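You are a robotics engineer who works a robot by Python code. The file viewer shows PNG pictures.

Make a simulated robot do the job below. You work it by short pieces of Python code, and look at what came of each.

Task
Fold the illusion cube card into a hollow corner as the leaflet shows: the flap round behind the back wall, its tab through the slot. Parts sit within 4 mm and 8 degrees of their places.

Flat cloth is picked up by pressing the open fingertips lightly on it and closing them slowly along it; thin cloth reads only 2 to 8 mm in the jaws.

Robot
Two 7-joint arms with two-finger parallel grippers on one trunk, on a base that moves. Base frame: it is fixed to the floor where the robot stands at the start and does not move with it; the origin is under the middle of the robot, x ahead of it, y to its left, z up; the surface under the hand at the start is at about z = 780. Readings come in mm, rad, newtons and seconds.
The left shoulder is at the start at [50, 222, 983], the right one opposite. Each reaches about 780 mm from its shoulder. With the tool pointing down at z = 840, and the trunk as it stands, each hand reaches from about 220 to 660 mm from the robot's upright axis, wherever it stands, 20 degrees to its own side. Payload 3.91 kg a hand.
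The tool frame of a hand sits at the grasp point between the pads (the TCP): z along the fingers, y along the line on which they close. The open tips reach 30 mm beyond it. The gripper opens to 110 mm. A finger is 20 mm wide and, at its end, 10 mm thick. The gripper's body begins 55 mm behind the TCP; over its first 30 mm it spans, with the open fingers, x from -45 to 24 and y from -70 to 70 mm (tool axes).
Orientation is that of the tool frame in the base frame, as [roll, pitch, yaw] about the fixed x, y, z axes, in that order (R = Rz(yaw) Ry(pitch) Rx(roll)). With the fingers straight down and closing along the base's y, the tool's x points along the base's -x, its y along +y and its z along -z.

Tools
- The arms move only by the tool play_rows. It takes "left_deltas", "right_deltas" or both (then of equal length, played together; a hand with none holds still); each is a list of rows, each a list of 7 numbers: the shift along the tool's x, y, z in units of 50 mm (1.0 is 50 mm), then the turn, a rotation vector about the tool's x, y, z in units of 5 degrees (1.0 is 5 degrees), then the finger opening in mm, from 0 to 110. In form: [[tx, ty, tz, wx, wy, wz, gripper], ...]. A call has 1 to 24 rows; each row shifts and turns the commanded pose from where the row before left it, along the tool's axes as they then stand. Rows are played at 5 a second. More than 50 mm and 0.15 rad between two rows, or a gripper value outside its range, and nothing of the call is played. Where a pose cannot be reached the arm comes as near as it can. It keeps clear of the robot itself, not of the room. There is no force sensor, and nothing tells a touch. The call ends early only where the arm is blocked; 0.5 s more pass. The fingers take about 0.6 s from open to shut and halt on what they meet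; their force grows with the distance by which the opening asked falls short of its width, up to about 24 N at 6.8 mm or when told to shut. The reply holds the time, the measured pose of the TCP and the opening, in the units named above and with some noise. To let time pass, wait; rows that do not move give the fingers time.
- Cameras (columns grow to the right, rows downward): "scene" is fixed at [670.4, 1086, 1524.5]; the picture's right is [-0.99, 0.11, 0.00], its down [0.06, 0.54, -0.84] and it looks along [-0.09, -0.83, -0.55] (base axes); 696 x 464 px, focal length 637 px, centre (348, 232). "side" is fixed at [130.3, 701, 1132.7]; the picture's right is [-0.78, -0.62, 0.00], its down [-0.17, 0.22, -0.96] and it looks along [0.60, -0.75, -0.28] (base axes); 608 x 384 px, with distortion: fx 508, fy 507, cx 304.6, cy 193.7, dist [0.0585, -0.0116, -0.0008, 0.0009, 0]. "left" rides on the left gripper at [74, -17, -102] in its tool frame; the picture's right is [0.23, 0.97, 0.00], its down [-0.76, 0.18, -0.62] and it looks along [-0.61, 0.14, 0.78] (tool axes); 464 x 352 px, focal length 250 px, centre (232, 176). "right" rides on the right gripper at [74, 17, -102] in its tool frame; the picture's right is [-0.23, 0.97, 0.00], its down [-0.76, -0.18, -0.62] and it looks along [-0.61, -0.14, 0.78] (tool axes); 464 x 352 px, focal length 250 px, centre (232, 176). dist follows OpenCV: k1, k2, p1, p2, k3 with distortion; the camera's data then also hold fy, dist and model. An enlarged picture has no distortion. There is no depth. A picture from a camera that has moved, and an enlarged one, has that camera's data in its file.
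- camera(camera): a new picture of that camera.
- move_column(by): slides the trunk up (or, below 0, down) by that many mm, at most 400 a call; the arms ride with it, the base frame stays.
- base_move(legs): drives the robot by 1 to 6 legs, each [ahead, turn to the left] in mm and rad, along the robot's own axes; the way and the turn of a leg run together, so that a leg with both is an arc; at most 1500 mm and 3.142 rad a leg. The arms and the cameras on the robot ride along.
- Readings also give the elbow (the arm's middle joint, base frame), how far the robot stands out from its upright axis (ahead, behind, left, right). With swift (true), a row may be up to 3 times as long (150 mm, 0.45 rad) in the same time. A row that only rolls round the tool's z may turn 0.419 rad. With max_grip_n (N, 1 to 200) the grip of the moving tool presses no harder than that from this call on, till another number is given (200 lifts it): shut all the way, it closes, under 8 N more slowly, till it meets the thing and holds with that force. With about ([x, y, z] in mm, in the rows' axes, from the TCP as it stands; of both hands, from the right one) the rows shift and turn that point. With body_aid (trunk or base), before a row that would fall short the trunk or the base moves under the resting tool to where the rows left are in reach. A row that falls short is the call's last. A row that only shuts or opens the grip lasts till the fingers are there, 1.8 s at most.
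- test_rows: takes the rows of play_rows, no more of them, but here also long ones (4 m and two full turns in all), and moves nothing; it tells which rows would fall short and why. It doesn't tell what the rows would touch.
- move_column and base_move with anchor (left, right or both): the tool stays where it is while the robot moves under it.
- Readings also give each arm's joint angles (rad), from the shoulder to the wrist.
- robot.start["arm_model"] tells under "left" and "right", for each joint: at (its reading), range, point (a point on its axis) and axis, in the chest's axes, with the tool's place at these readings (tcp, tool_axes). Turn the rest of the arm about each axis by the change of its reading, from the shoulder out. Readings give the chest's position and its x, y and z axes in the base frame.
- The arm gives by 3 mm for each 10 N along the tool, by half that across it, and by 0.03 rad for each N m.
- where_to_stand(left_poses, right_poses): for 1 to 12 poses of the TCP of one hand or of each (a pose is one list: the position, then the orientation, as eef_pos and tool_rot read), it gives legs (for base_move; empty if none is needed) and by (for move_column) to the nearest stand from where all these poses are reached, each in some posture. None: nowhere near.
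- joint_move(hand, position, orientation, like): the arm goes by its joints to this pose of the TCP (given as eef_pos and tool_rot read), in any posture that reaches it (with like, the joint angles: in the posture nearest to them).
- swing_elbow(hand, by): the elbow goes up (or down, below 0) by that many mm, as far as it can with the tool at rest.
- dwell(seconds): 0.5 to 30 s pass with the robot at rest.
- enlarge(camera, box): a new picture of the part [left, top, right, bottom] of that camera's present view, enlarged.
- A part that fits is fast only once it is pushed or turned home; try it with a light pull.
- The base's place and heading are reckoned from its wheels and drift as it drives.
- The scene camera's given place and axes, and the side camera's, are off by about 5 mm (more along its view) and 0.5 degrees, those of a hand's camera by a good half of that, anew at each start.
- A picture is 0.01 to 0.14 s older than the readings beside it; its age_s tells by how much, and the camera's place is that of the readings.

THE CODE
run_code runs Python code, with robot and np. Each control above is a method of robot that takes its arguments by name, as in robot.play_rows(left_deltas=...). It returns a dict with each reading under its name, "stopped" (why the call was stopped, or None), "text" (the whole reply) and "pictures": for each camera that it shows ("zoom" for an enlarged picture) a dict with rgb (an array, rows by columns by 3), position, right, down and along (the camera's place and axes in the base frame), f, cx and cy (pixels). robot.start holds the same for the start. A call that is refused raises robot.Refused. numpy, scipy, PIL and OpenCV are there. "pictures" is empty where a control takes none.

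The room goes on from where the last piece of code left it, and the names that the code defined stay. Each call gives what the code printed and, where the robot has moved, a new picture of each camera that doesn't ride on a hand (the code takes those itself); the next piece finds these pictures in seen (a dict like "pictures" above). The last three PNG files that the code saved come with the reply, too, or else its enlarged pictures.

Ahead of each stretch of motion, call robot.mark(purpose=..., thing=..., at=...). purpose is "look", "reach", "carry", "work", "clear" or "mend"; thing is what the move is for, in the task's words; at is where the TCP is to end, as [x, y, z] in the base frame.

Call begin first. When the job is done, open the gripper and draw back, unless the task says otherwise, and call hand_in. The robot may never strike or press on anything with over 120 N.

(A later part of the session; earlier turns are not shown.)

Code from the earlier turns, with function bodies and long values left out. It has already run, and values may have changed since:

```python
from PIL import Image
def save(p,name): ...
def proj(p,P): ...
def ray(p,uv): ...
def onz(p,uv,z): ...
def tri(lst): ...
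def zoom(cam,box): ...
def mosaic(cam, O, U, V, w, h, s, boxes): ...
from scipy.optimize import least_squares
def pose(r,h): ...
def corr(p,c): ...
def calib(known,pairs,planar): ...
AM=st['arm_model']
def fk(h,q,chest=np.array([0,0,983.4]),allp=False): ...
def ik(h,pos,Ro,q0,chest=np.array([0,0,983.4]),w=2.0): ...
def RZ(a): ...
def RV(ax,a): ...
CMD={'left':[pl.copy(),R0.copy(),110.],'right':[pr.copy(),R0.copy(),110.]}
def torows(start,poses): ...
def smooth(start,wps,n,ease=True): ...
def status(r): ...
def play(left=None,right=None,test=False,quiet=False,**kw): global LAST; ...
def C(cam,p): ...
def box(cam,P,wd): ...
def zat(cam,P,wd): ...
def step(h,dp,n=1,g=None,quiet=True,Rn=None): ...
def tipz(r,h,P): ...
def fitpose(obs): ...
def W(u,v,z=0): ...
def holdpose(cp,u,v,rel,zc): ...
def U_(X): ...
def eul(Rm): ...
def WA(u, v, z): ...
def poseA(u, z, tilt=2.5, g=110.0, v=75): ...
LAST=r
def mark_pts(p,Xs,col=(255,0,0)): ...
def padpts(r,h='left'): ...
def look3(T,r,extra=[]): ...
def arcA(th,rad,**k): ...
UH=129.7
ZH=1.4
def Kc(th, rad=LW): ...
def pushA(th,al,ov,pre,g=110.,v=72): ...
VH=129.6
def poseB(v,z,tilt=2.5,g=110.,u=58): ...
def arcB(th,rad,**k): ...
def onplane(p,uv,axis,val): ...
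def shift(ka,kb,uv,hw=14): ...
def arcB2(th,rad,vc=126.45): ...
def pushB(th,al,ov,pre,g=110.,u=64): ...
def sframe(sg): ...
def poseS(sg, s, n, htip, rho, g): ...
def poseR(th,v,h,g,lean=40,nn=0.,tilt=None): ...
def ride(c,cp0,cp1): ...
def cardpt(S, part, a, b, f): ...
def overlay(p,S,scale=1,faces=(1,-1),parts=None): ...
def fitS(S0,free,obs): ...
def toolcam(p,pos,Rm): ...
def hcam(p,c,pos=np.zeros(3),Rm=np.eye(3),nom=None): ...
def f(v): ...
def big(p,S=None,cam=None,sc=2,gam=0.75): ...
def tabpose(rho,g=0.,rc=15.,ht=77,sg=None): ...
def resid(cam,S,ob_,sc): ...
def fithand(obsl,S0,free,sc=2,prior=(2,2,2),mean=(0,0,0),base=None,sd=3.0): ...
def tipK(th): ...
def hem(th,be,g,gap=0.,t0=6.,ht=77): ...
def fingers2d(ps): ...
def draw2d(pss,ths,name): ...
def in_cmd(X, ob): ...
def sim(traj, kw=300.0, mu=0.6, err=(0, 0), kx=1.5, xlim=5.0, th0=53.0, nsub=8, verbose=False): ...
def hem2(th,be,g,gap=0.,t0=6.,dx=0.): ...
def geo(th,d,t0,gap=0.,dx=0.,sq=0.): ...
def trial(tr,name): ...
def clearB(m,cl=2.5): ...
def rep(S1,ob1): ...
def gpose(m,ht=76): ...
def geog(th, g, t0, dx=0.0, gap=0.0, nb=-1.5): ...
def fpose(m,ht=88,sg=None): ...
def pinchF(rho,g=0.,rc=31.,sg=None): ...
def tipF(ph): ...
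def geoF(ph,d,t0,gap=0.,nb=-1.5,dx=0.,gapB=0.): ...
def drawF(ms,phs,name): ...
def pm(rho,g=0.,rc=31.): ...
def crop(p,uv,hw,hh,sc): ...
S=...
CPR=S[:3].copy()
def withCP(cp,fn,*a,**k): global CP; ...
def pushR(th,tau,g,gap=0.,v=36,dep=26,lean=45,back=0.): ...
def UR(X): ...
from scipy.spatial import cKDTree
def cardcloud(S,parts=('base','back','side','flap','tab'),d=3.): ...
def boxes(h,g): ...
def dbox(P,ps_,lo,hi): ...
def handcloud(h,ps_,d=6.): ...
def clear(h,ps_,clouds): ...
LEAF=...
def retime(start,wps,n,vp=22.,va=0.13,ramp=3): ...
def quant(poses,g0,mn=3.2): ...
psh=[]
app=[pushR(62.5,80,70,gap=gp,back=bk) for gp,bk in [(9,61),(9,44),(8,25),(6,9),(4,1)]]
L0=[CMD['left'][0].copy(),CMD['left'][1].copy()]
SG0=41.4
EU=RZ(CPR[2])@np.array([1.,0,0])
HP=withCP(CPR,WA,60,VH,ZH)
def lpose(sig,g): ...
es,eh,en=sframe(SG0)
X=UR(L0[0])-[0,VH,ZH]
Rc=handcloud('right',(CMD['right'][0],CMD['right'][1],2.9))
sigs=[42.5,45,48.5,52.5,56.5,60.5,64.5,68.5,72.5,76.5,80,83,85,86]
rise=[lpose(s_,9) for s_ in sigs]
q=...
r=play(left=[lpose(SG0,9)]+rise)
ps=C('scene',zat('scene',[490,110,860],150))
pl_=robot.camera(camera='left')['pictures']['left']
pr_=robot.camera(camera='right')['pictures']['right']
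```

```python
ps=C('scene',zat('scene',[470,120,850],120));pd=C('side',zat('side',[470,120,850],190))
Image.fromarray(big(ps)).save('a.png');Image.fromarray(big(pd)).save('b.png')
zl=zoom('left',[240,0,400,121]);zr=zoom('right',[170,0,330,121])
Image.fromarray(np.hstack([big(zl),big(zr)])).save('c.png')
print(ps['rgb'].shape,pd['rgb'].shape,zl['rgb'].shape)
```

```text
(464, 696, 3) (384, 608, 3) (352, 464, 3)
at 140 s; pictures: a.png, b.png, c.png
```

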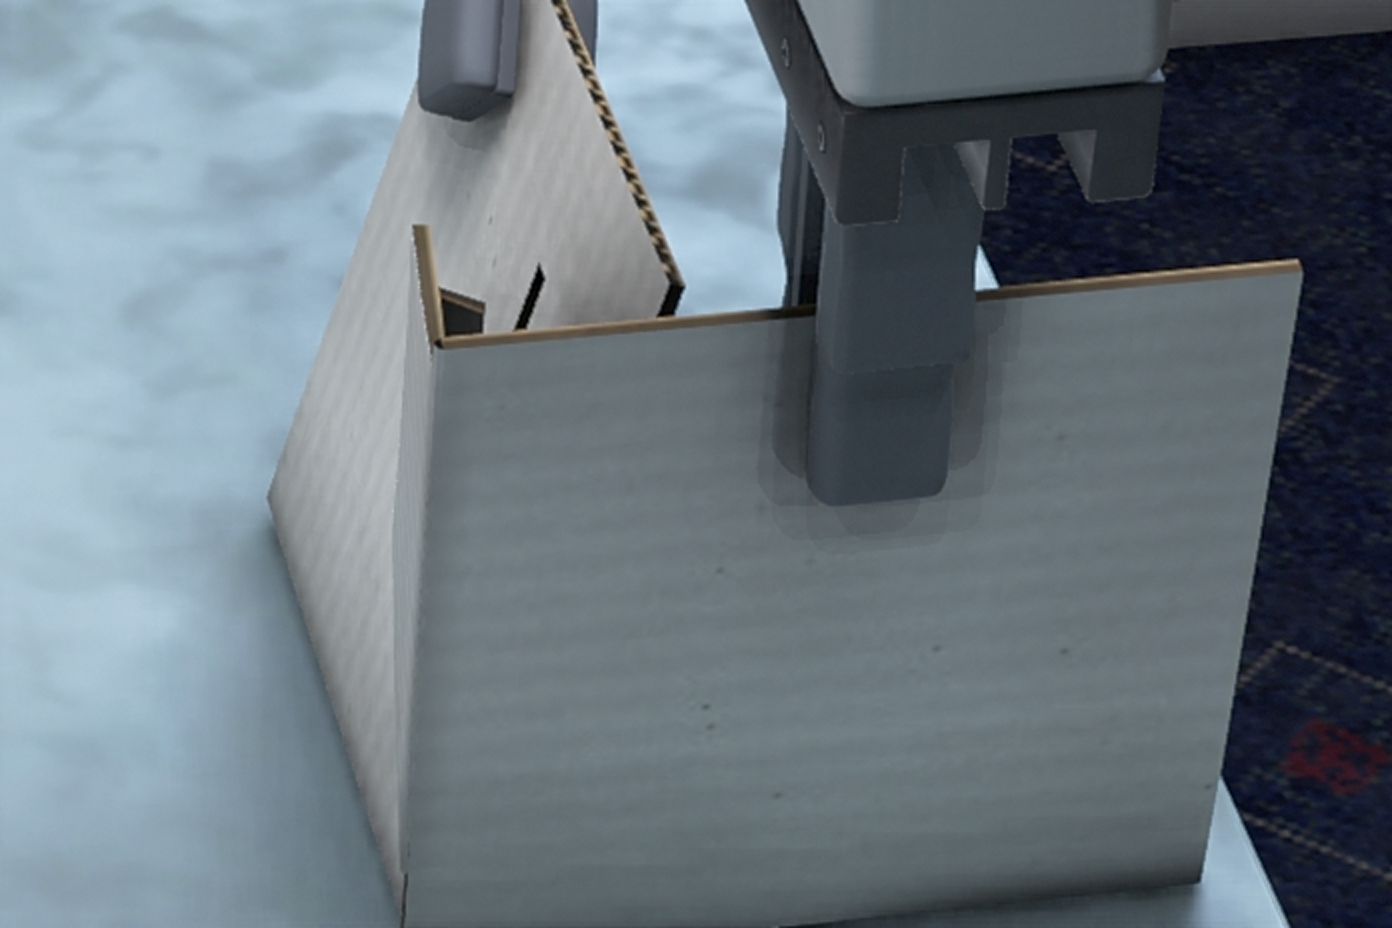

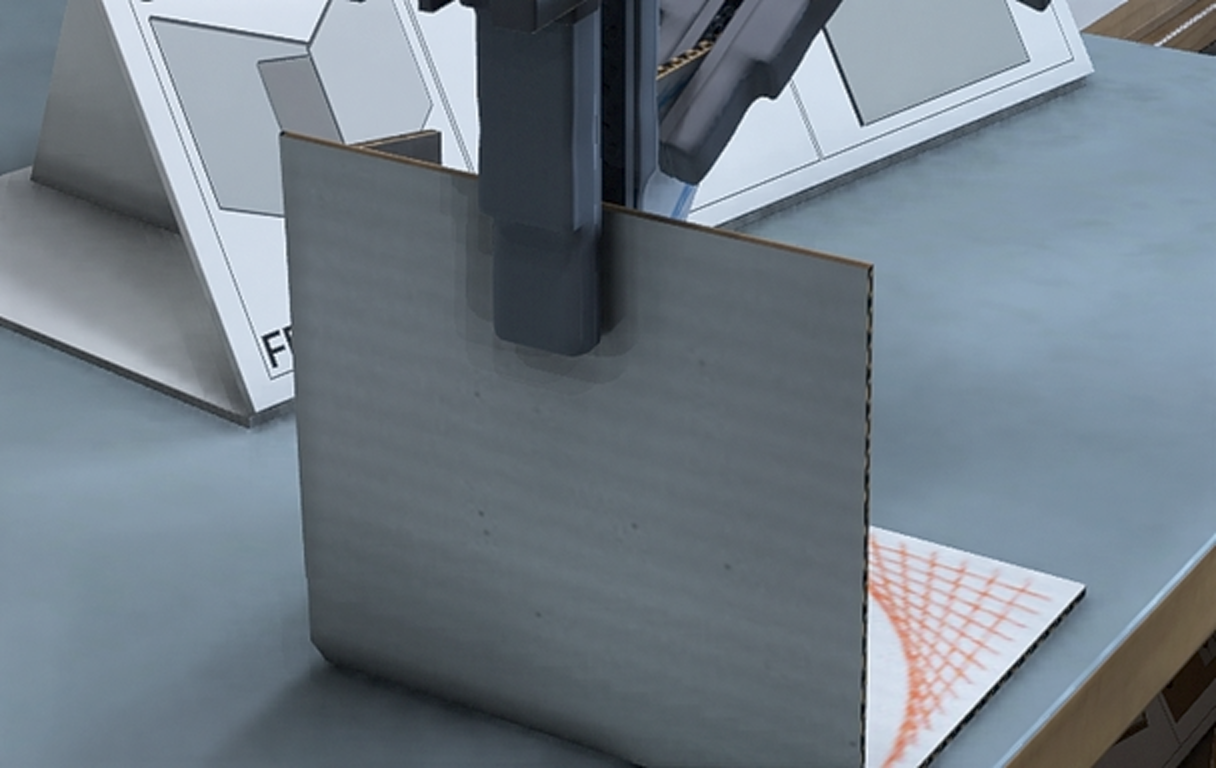

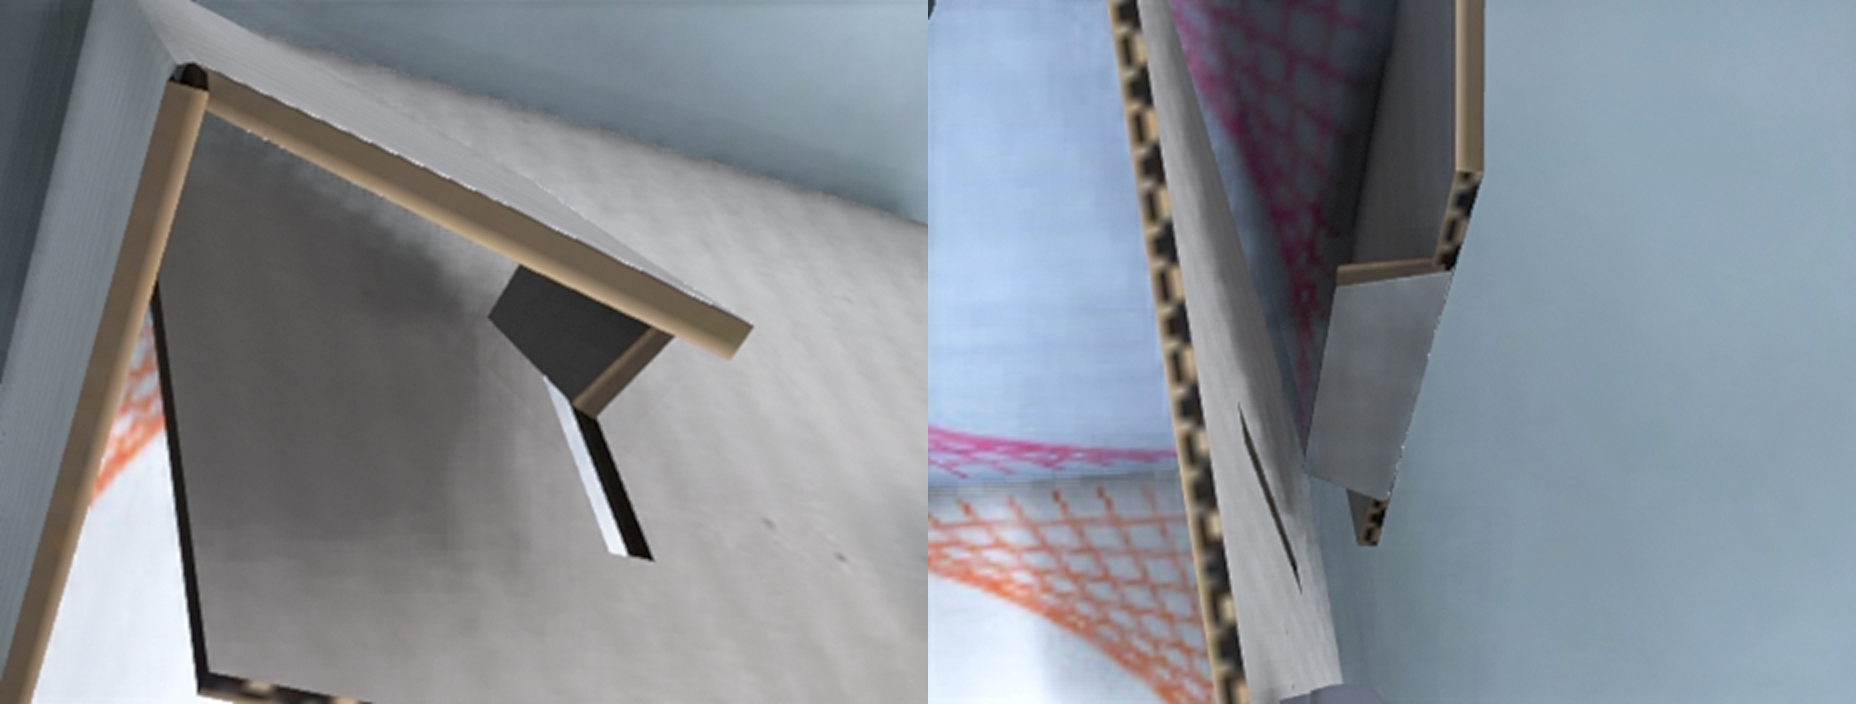

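```python
def joint(S0,free,views,pri=None,verbose=True):
    # views: (picture, obs in 2x px, sd_pos, sd_deg, sd_px)
    S0=np.array(S0,float);nf=len(free)
    def unpack(v):
        S=S0.copy();S[free]=v[:nf];return S,[corr(w[0],v[nf+6*i:nf+6*i+6]) for i,w in enumerate(views)]
    def f(v):
        S,cams=unpack(v);out=[]
        for i,w in enumerate(views):
            out+=[resid(cams[i],S,o_,2)/w[4] for o_ in w[1]]
        for i,w in enumerate(views):
            c=v[nf+6*i:nf+6*i+6];out.append(np.r_[c[:3]/w[2],c[3:]/w[3]])
        return np.concatenate(out)
    s=least_squares(f,np.r_[S0[free],np.zeros(6*len(views))]);S,cams=unpack(s.x)
    print('S',S,'sd',np.sqrt(np.diag(np.linalg.pinv(s.jac.T@s.jac)))[:nf])
    for i,w in enumerate(views):
        print(i,'cam corr',s.x[nf+6*i:nf+6*i+6])
        if verbose: print('   res',[list(np.round(resid(cams[i],S,o_,2)).astype(int)) for o_ in w[1]])
    return S,cams
os_=[(('side',0.2,129.6,-1),(1302,271)),(('side',0.2,129.6,1),(1298,258)),(('side',133.4,129.6,-1),(441,350)),(('side',0.2,0,-1),(1200,881)),(('back',0,0,-1),(268,497)),
 (('back',127.5,129.7,-1),(669,283)),(('back',127.5,129.7,1),(683,287)),(('back',77.5,100.7,-1),(539,263)),(('flap',49.5,111.5,-1),(414,225)),(('flap',49.5,111.5,1),(428,225)),(('tab',11,95.6,-1),(484,303)),(('tab',11,95.6,1),(482,312))]
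od_=[(('side',0.2,129.6,-1),(868,268)),(('side',133.4,129.6,-1),(281,135)),(('base',0,0,1),(1085,587)),(('flap',49.5,111.5,1),(440,133))]
or_=[(('flap',49.5,111.5,1),(1456-928,170)),(('flap',49.5,111.5,-1),(1482-928,172)),(('tab',11,95.6,1),(1337-928,268)),(('tab',11,95.6,-1),(1338-928,287)),(('tab',0,98,-1),(1450-928,272)),(('tab',11,63.5,-1),(1303-928,470)),(('tab',0,61,-1),(1388-928,502)),(('flap',49.5,47.2,1),(1360-928,545)),(('flap',49.5,47.2,-1),(1378-928,546)),(('back',82,100.7,-1),(1239-928,403)),(('back',77.5,59,-1),(1301-928,594)),
 (('back',0,129.7,-1),('back',127.5,129.7,-1),(1140-928,20)),(('back',0,129.7,-1),('back',127.5,129.7,-1),(1247-928,690))]
ol_=[(('side',133.4,129.6,-1),(168,82)),(('side',133.4,129.6,1),(208,92)),(('flap',49.5,111.5,-1),(753,326)),(('flap',49.5,111.5,1),(731,360)),(('tab',11,95.6,1),(572,402)),(('tab',11,95.6,-1),(595,418)),(('tab',11,63.5,1),(488,317)),(('back',77.5,100.7,-1),(654,561)),(('back',82,100.7,-1),(610,552)),(('back',127.5,129.7,-1),(210,674)),(('back',127.5,129.7,1),(198,692)),
 (('side',0,129.6,1),('side',133,129.6,1),(34,700))]
views=[(ps,os_,0.7,0.03,2.5),(pd,od_,0.7,0.03,2.5),(zr,or_,3,0.5,3),(zl,ol_,3,0.5,3)]
S1,cams=joint(S,[0,1,2,3,4,5,6],views)
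Image.fromarray(np.hstack([big(zl,S1,cams[3]),big(zr,S1,cams[2])])).save('c.png')
```

```text
S [396.35  20.64   3.37 106.31  83.74  98.57  93.85] sd [0.7  0.93 0.12 0.1  0.09 0.19 0.91]
0 cam corr [ 0.3  -0.08  0.04  0.01  0.01  0.01]
   res [[np.int64(-1), np.int64(-2)], [np.int64(-3), np.int64(-1)], [np.int64(1), np.int64(-2)], [np.int64(4), np.int64(1)], [np.int64(1), np.int64(2)], [np.int64(-2), np.int64(-1)], [np.int64(2), np.int64(-2)], [np.int64(0), np.int64(-1)], [np.int64(-4), np.int64(2)], [np.int64(0), np.int64(2)], [np.int64(0), np.int64(0)], [np.int64(2), np.int64(3)]]
1 cam corr [-0.37 -0.16  0.1  -0.    0.01 -0.01]
   res [[np.int64(-2), np.int64(-2)], [np.int64(0), np.int64(1)], [np.int64(3), np.int64(0)], [np.int64(0), np.int64(1)]]
2 cam corr [ 0.1   0.59 -3.31  0.38  0.55  0.03]
   res [[np.int64(1), np.int64(-3)], [np.int64(4), np.int64(-3)], [np.int64(2), np.int64(-2)], [np.int64(0), np.int64(1)], [np.int64(-7), np.int64(12)], [np.int64(1), np.int64(3)], [np.int64(-3), np.int64(-8)], [np.int64(-1), np.int64(-1)], [np.int64(1), np.int64(-1)], [np.int64(-1), np.int64(-1)], [np.int64(2), np.int64(1)], [np.int64(-1)], [np.int64(0)]]
3 cam corr [1.2  3.86 2.66 0.11 0.65 0.01]
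   res [[np.int64(-1), np.int64(-2)], [np.int64(4), np.int64(1)], [np.int64(-1), np.int64(-4)], [np.int64(-5), np.int64(-1)], [np.int64(-1), np.int64(2)], [np.int64(1), np.int64(0)], [np.int64(-1), np.int64(-1)], [np.int64(0), np.int64(2)], [np.int64(4), np.int64(2)], [np.int64(1), np.int64(-2)], [np.int64(0), np.int64(5)], [np.int64(2)]]
at 140 s; pictures: c.png
```

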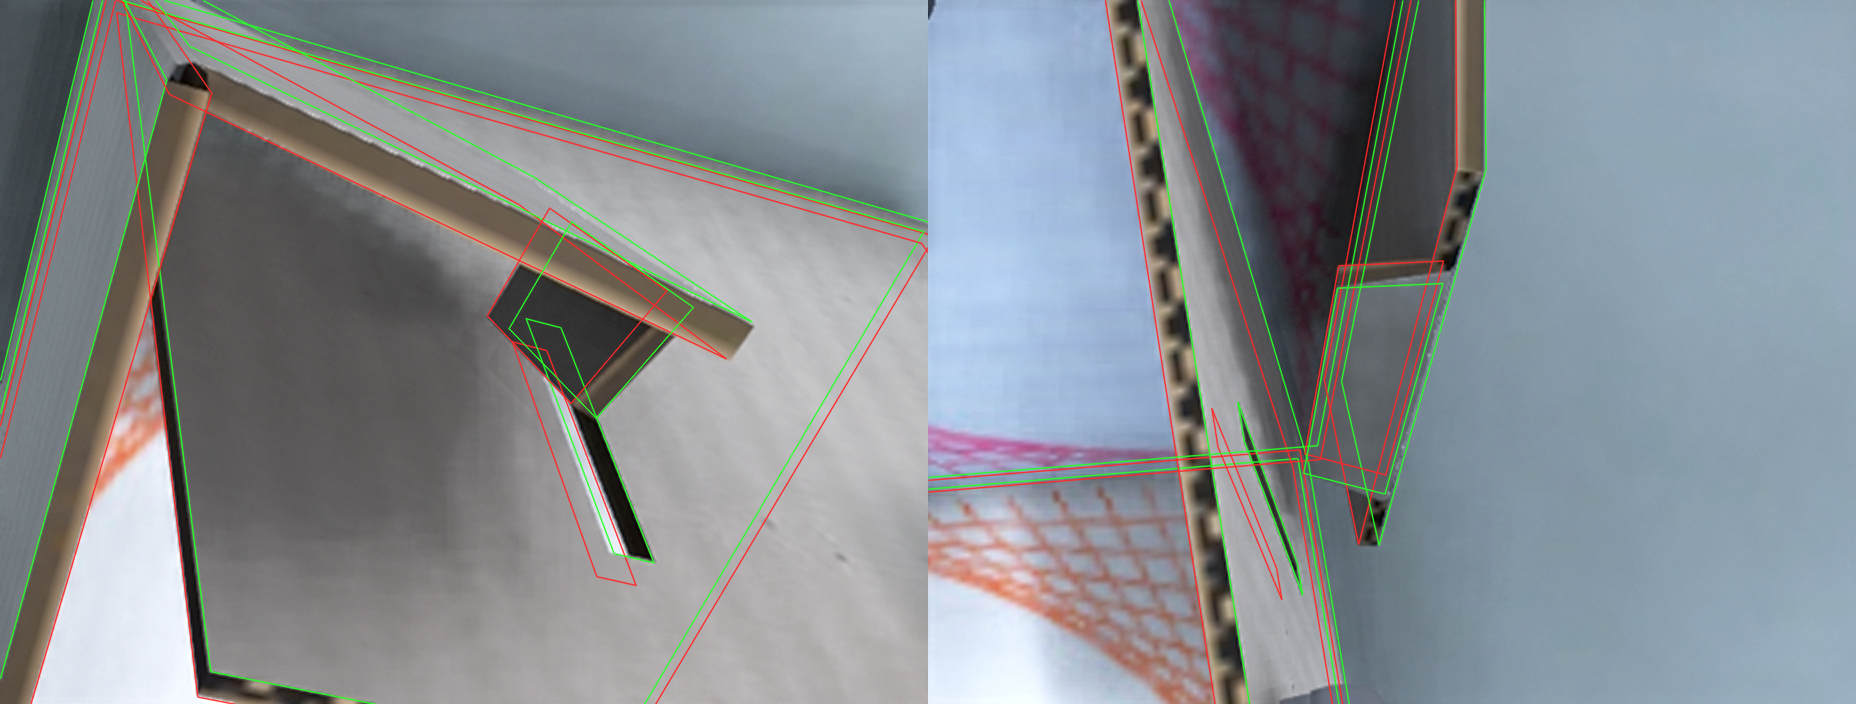

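```python
S=S1.copy()
def camtool(cam,p,h):
    # corrected camera in the commanded tool frame
    P,Rm=CMD[h][0],CMD[h][1];return {'position':Rm.T@(cam['position']-P),**{k:Rm.T@cam[k] for k in('right','down','along')},'f':p['f'],'cx':p['cx'],'cy':p['cy']}
ZLT=camtool(cams[3],zl,'left');ZRT=camtool(cams[2],zr,'right')
def handzoom():
    out=[]
    for h,bx,T in(('left',[240,0,400,121],ZLT),('right',[170,0,330,121],ZRT)):
        z=zoom(h,bx);P,Rm=CMD[h][0],CMD[h][1];z=dict(z);z['position']=P+Rm@T['position']
        for k in('right','down','along'):z[k]=Rm@T[k]
        out.append(z)
    return out
fin=[lpose(s_,9) for s_ in(87.5,89.5,91.2,92.2)]
robot.mark(purpose='work',thing='side wall of the illusion cube card',at=[float(v) for v in fin[-1][0]])
r=play(left=fin)
S[4]=90
zl,zr=handzoom()
Image.fromarray(np.hstack([big(zl),big(zr)])).save('b.png')
Image.fromarray(np.hstack([big(zl,S),big(zr,S)])).save('c.png')
ps=C('scene',zat('scene',[480,120,850],135));Image.fromarray(big(ps,S)).save('a.png')
```

```text
left pos [456.3 149.5 912.1] err [ 0.39 -0.41  0.29] rot err [-0.27 -0.32  0.27] open 8.7 q [ 2.12  0.57 -1.94  1.62 -1.14  1.54  1.02] elb [277.8, 364.1, 1111.4]
right pos [490.8  41.9 903.6] err [1.18 0.78 1.23] rot err [-0.05  0.05  0.03] open 1.9 q [ 1.79  0.49 -1.71  1.62 -1.12  0.73 -0.76] elb [316.2, -345.4, 1038.2]
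t 141.1 stopped None chest [-0.3, -0.3, 983.2]
at 141 s; pictures: scene, side, b.png, c.png, a.png
```

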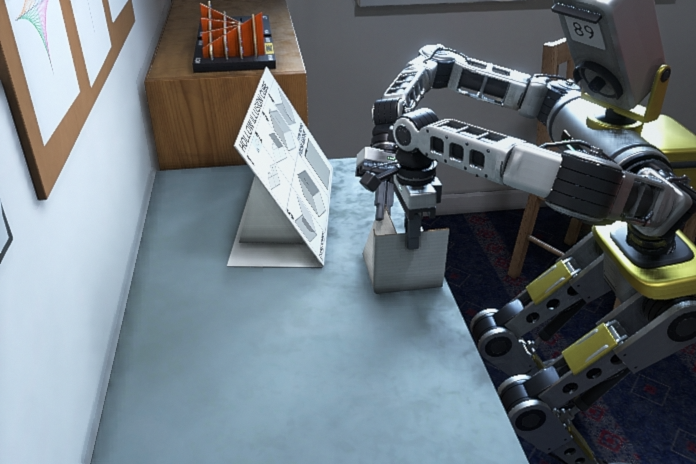

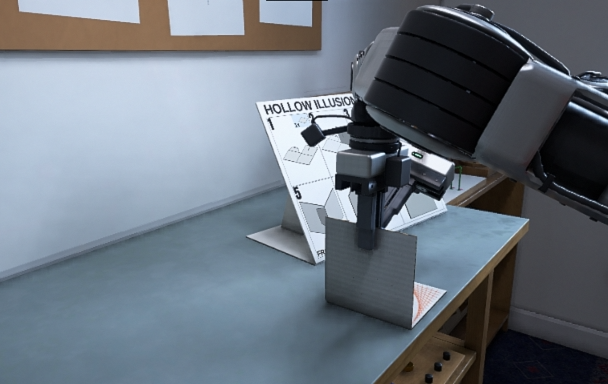

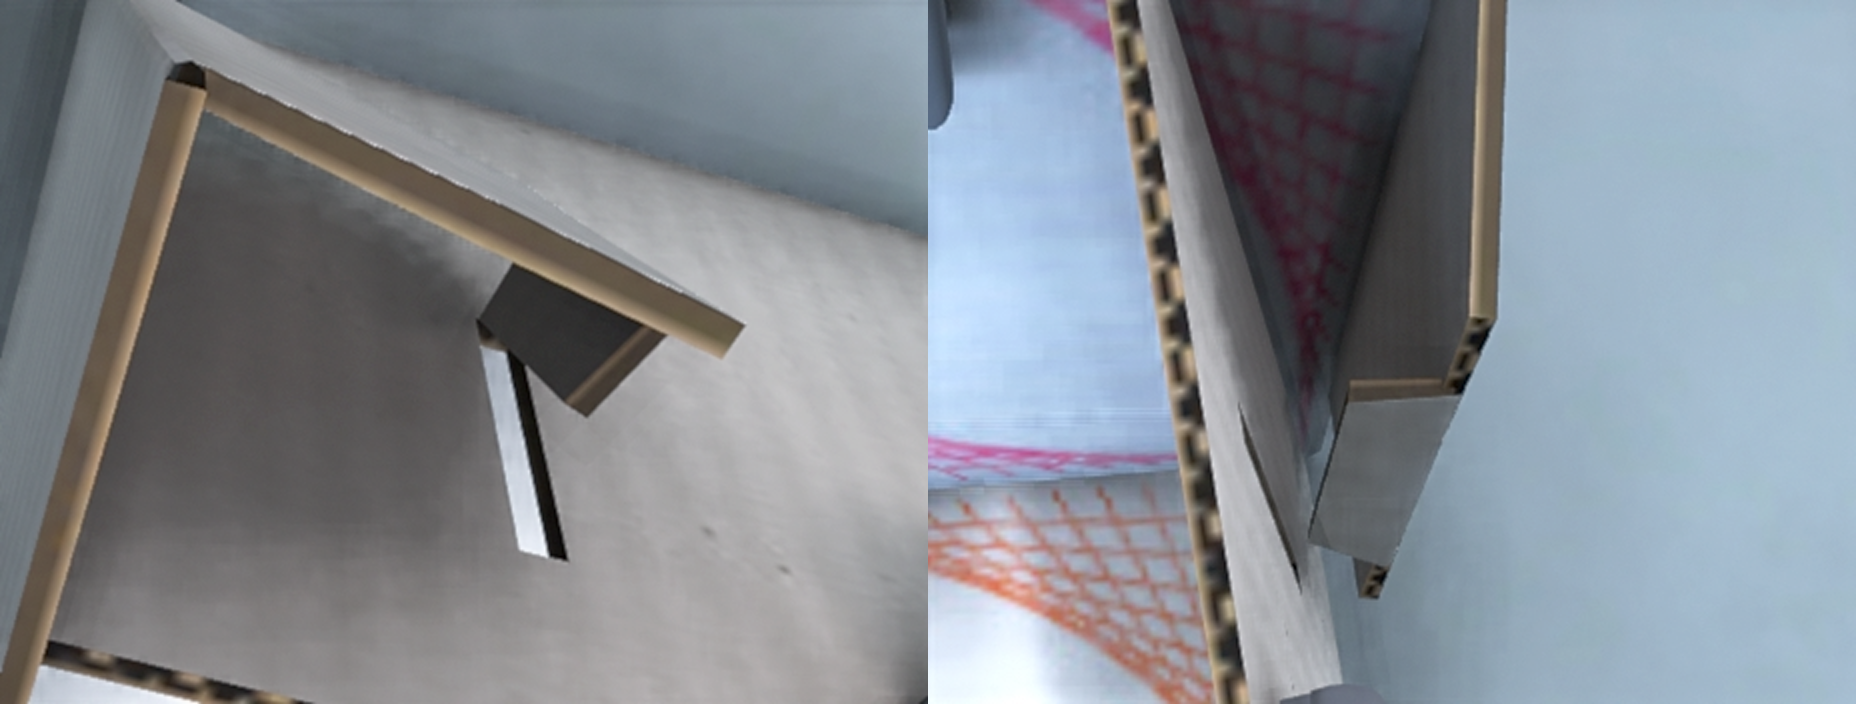

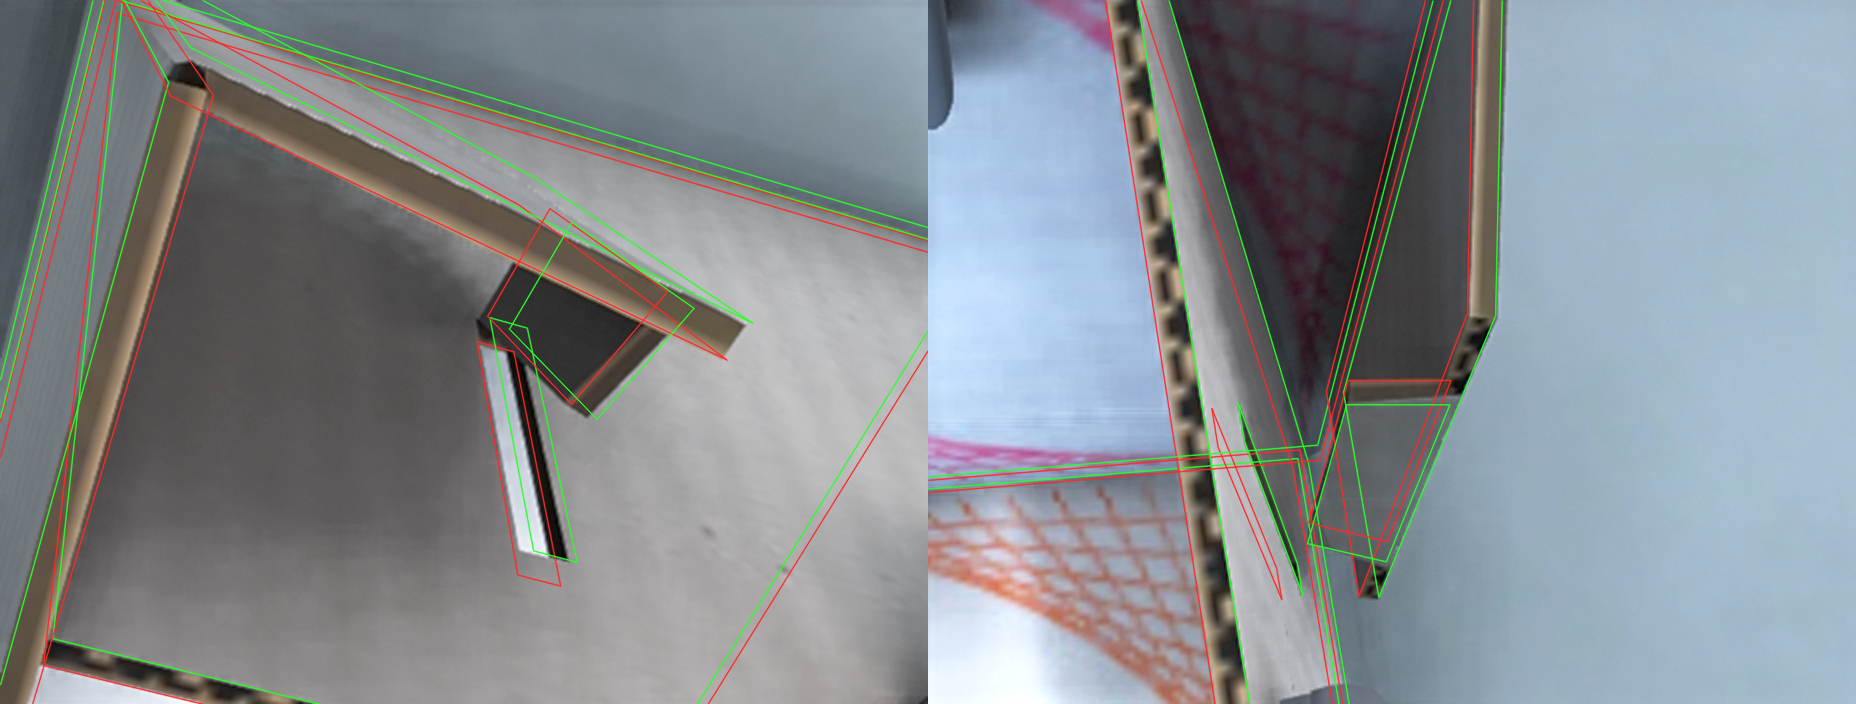

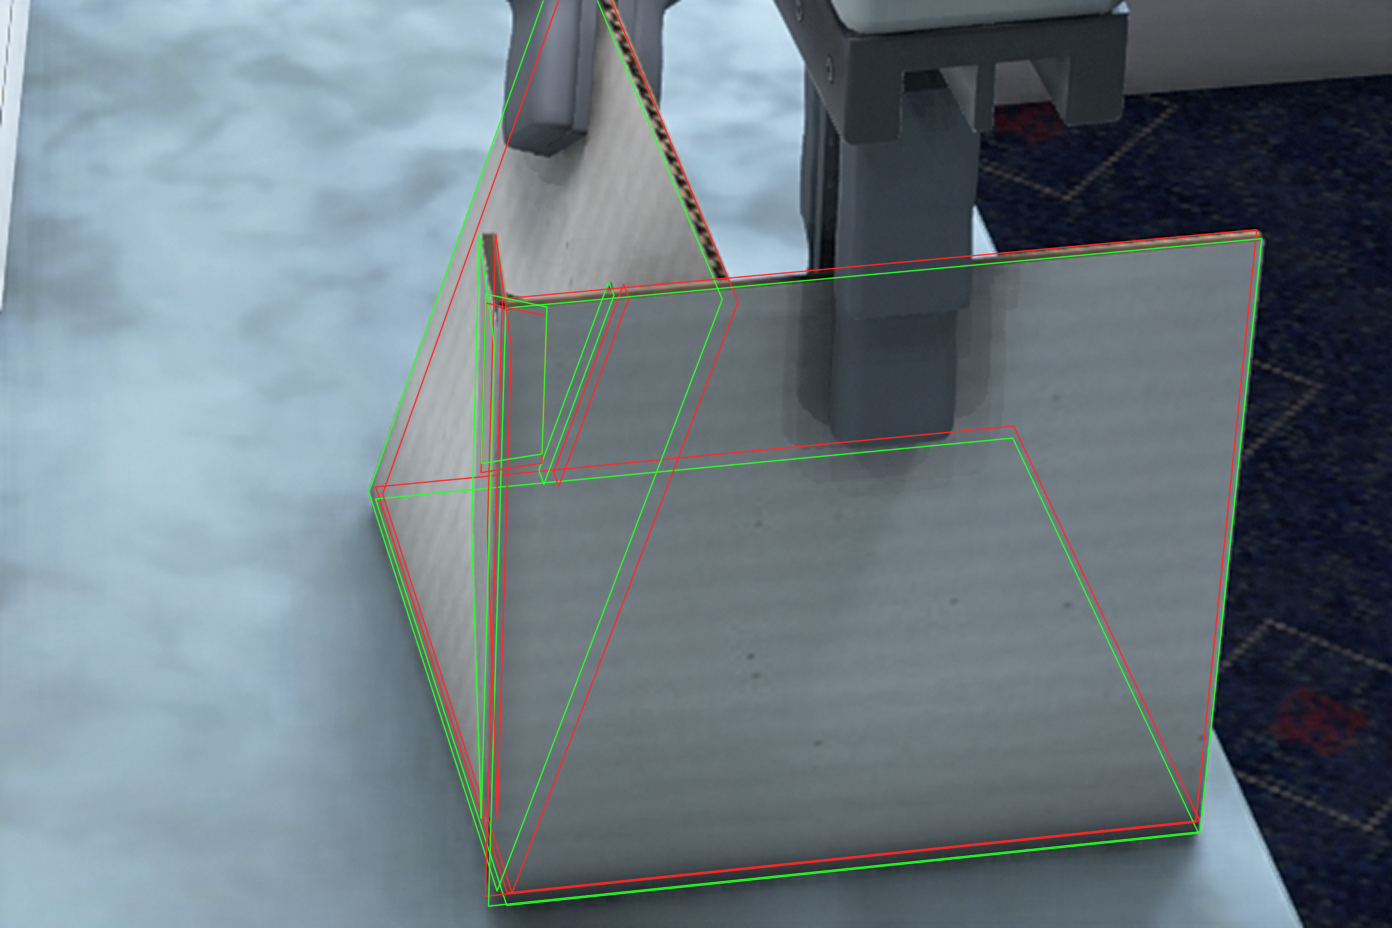

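```python
R0_=[CMD['right'][0].copy(),CMD['right'][1].copy()];TH0=106.3;CP3=S1[:3].copy()
EV3=RZ(CP3[2])@np.array([0,1.,0]);EU3=RZ(CP3[2])@np.array([1.,0,0]);HB=withCP(CP3,WA,UH,30,ZH)
def rpose(th,g=0.):
    Rr=RV(EV3,TH0-th);return HB+Rr@(R0_[0]-HB),Rr@R0_[1],float(g)
print(rpose(90)[0],RZ(CP3[2]).T@rpose(90)[1])
Lc=handcloud('left',CMD['left'])
for th in(100,95,90,87):
    S_=S.copy();S_[3]=th;S_[5]=max(80,98.5-(103.7-th)*1.35);cl=cardcloud(S_,('flap','tab','side'));cl['L']=Lc;cl['leaf']=LEAF;print(th,clear('right',(rpose(th)[0],rpose(th)[1],2.9),cl))
mv=[rpose(t) for t in(105.3,103.8,102.2,100.6,99,97.5,96.5,96)]
robot.mark(purpose='work',thing='tab through the slot in the back wall',at=[float(v) for v in mv[-1][0]])
r=play(right=mv)
S[3]=96;S[5]=89
zl,zr=handzoom()
Image.fromarray(np.hstack([big(zl),big(zr)])).save('b.png')
Image.fromarray(np.hstack([big(zl,S),big(zr,S)])).save('c.png')
```

```text
[524.51  43.18 907.5 ] [[-0.01  1.    0.  ]
 [ 0.71  0.01  0.71]
 [ 0.71  0.01 -0.71]]
100 flap:f+ 37.8 | tab:f+ 39.9 | side:f+ 86.3 | L:cam 35.2 | leaf:body 90.7
95 flap:f+ 37.1 | tab:f+ 39.4 | side:f+ 86.3 | L:cam 35.8 | leaf:body 78.1
90 flap:f+ 37.5 | tab:f+ 39.5 | side:f+ 86.3 | L:cam 38.4 | leaf:body 65.2
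87 flap:f+ 37.6 | tab:f+ 39.4 | side:f- 86.3 | L:cam 44.8 | leaf:body 57.5
left pos [456.4 149.5 912.1] err [ 0.49 -0.41  0.29] rot err [-0.27 -0.32  0.27] open 8.7 q [ 2.12  0.57 -1.94  1.62 -1.14  1.54  1.02] elb [277.8, 364.1, 1111.4]
right pos [512.2  40.5 907.6] err [ 0.69 -1.91  0.83] rot err [ 0.02  0.01 -0.12] open 1.9 q [ 1.74  0.41 -1.63  1.38 -0.95  0.94 -0.85] elb [326.9, -320.8, 1031.6]
t 142.9 stopped None chest [-0.3, -0.2, 983.2]
at 143 s; pictures: scene, side, b.png, c.png
```

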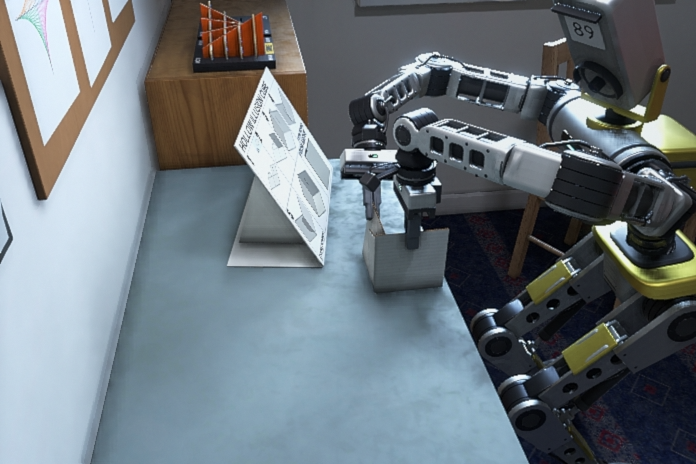

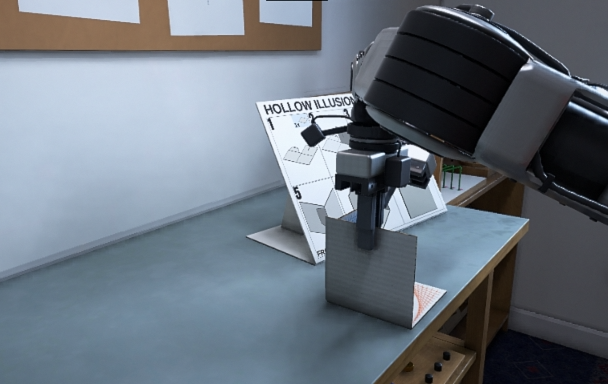

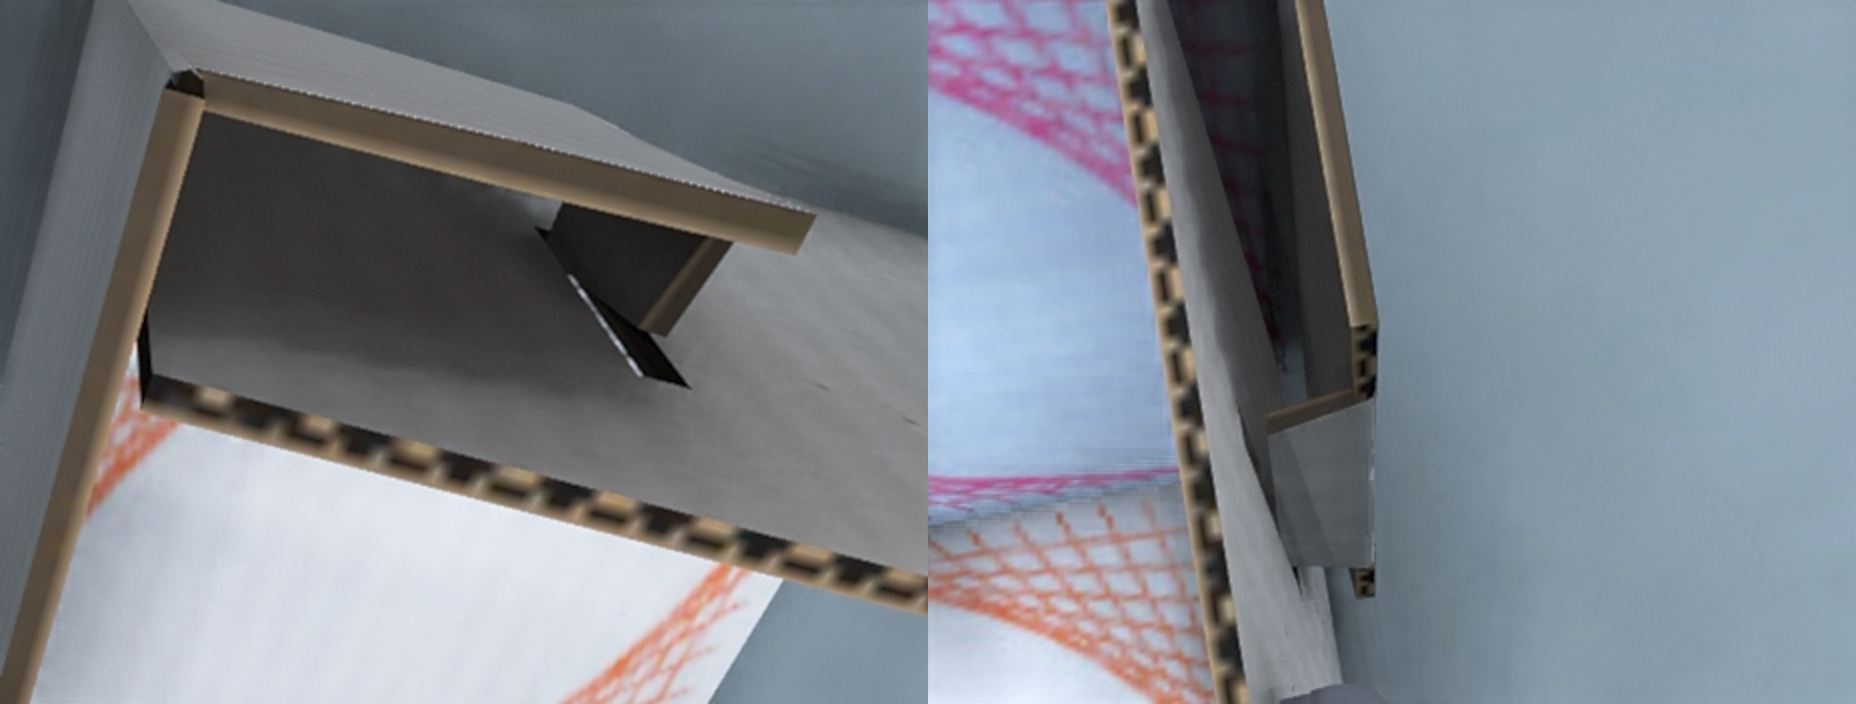

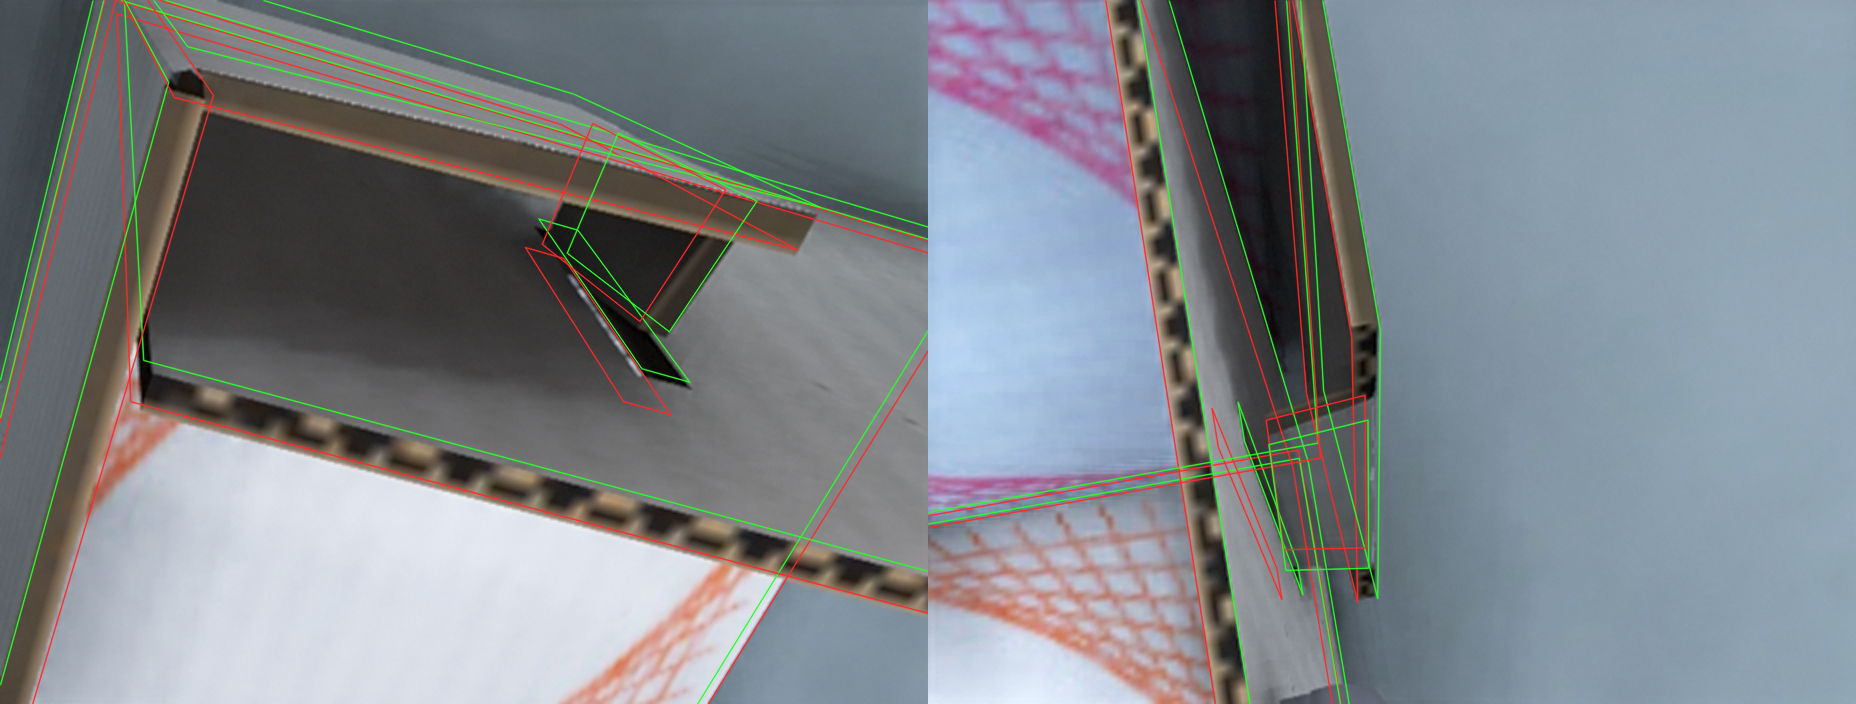

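```python
lm=[lpose(s_,9) for s_ in(92.5,92.8,92.9,92.9,92.9)];mv=[rpose(t) for t in(95.7,95,94.2,93.4,93)]
robot.mark(purpose='work',thing='tab through the slot in the back wall',at=[float(v) for v in mv[-1][0]])
r=play(left=lm,right=mv)
S[3]=93;S[4]=90.3;S[5]=85
zl,zr=handzoom()
Image.fromarray(np.hstack([big(zl),big(zr)])).save('b.png')
Image.fromarray(np.hstack([big(zl,S),big(zr,S)])).save('c.png')
```

```text
left pos [456.6 148.  911. ] err [ 0.59 -0.34 -0.75] rot err [0.16 0.05 0.26] open 8.7 q [ 2.12  0.55 -1.94  1.61 -1.14  1.55  1.02] elb [279.2, 363.7, 1114.5]
right pos [517.5  43.2 908. ] err [-0.5   0.41  0.69] rot err [-0.3  -0.13  0.34] open 1.9 q [ 1.73  0.37 -1.62  1.31 -0.91  1.   -0.87] elb [330.4, -312.2, 1026.7]
t 144.1 stopped None chest [-0.3, -0.1, 983.2]
at 144 s; pictures: scene, side, b.png, c.png
```

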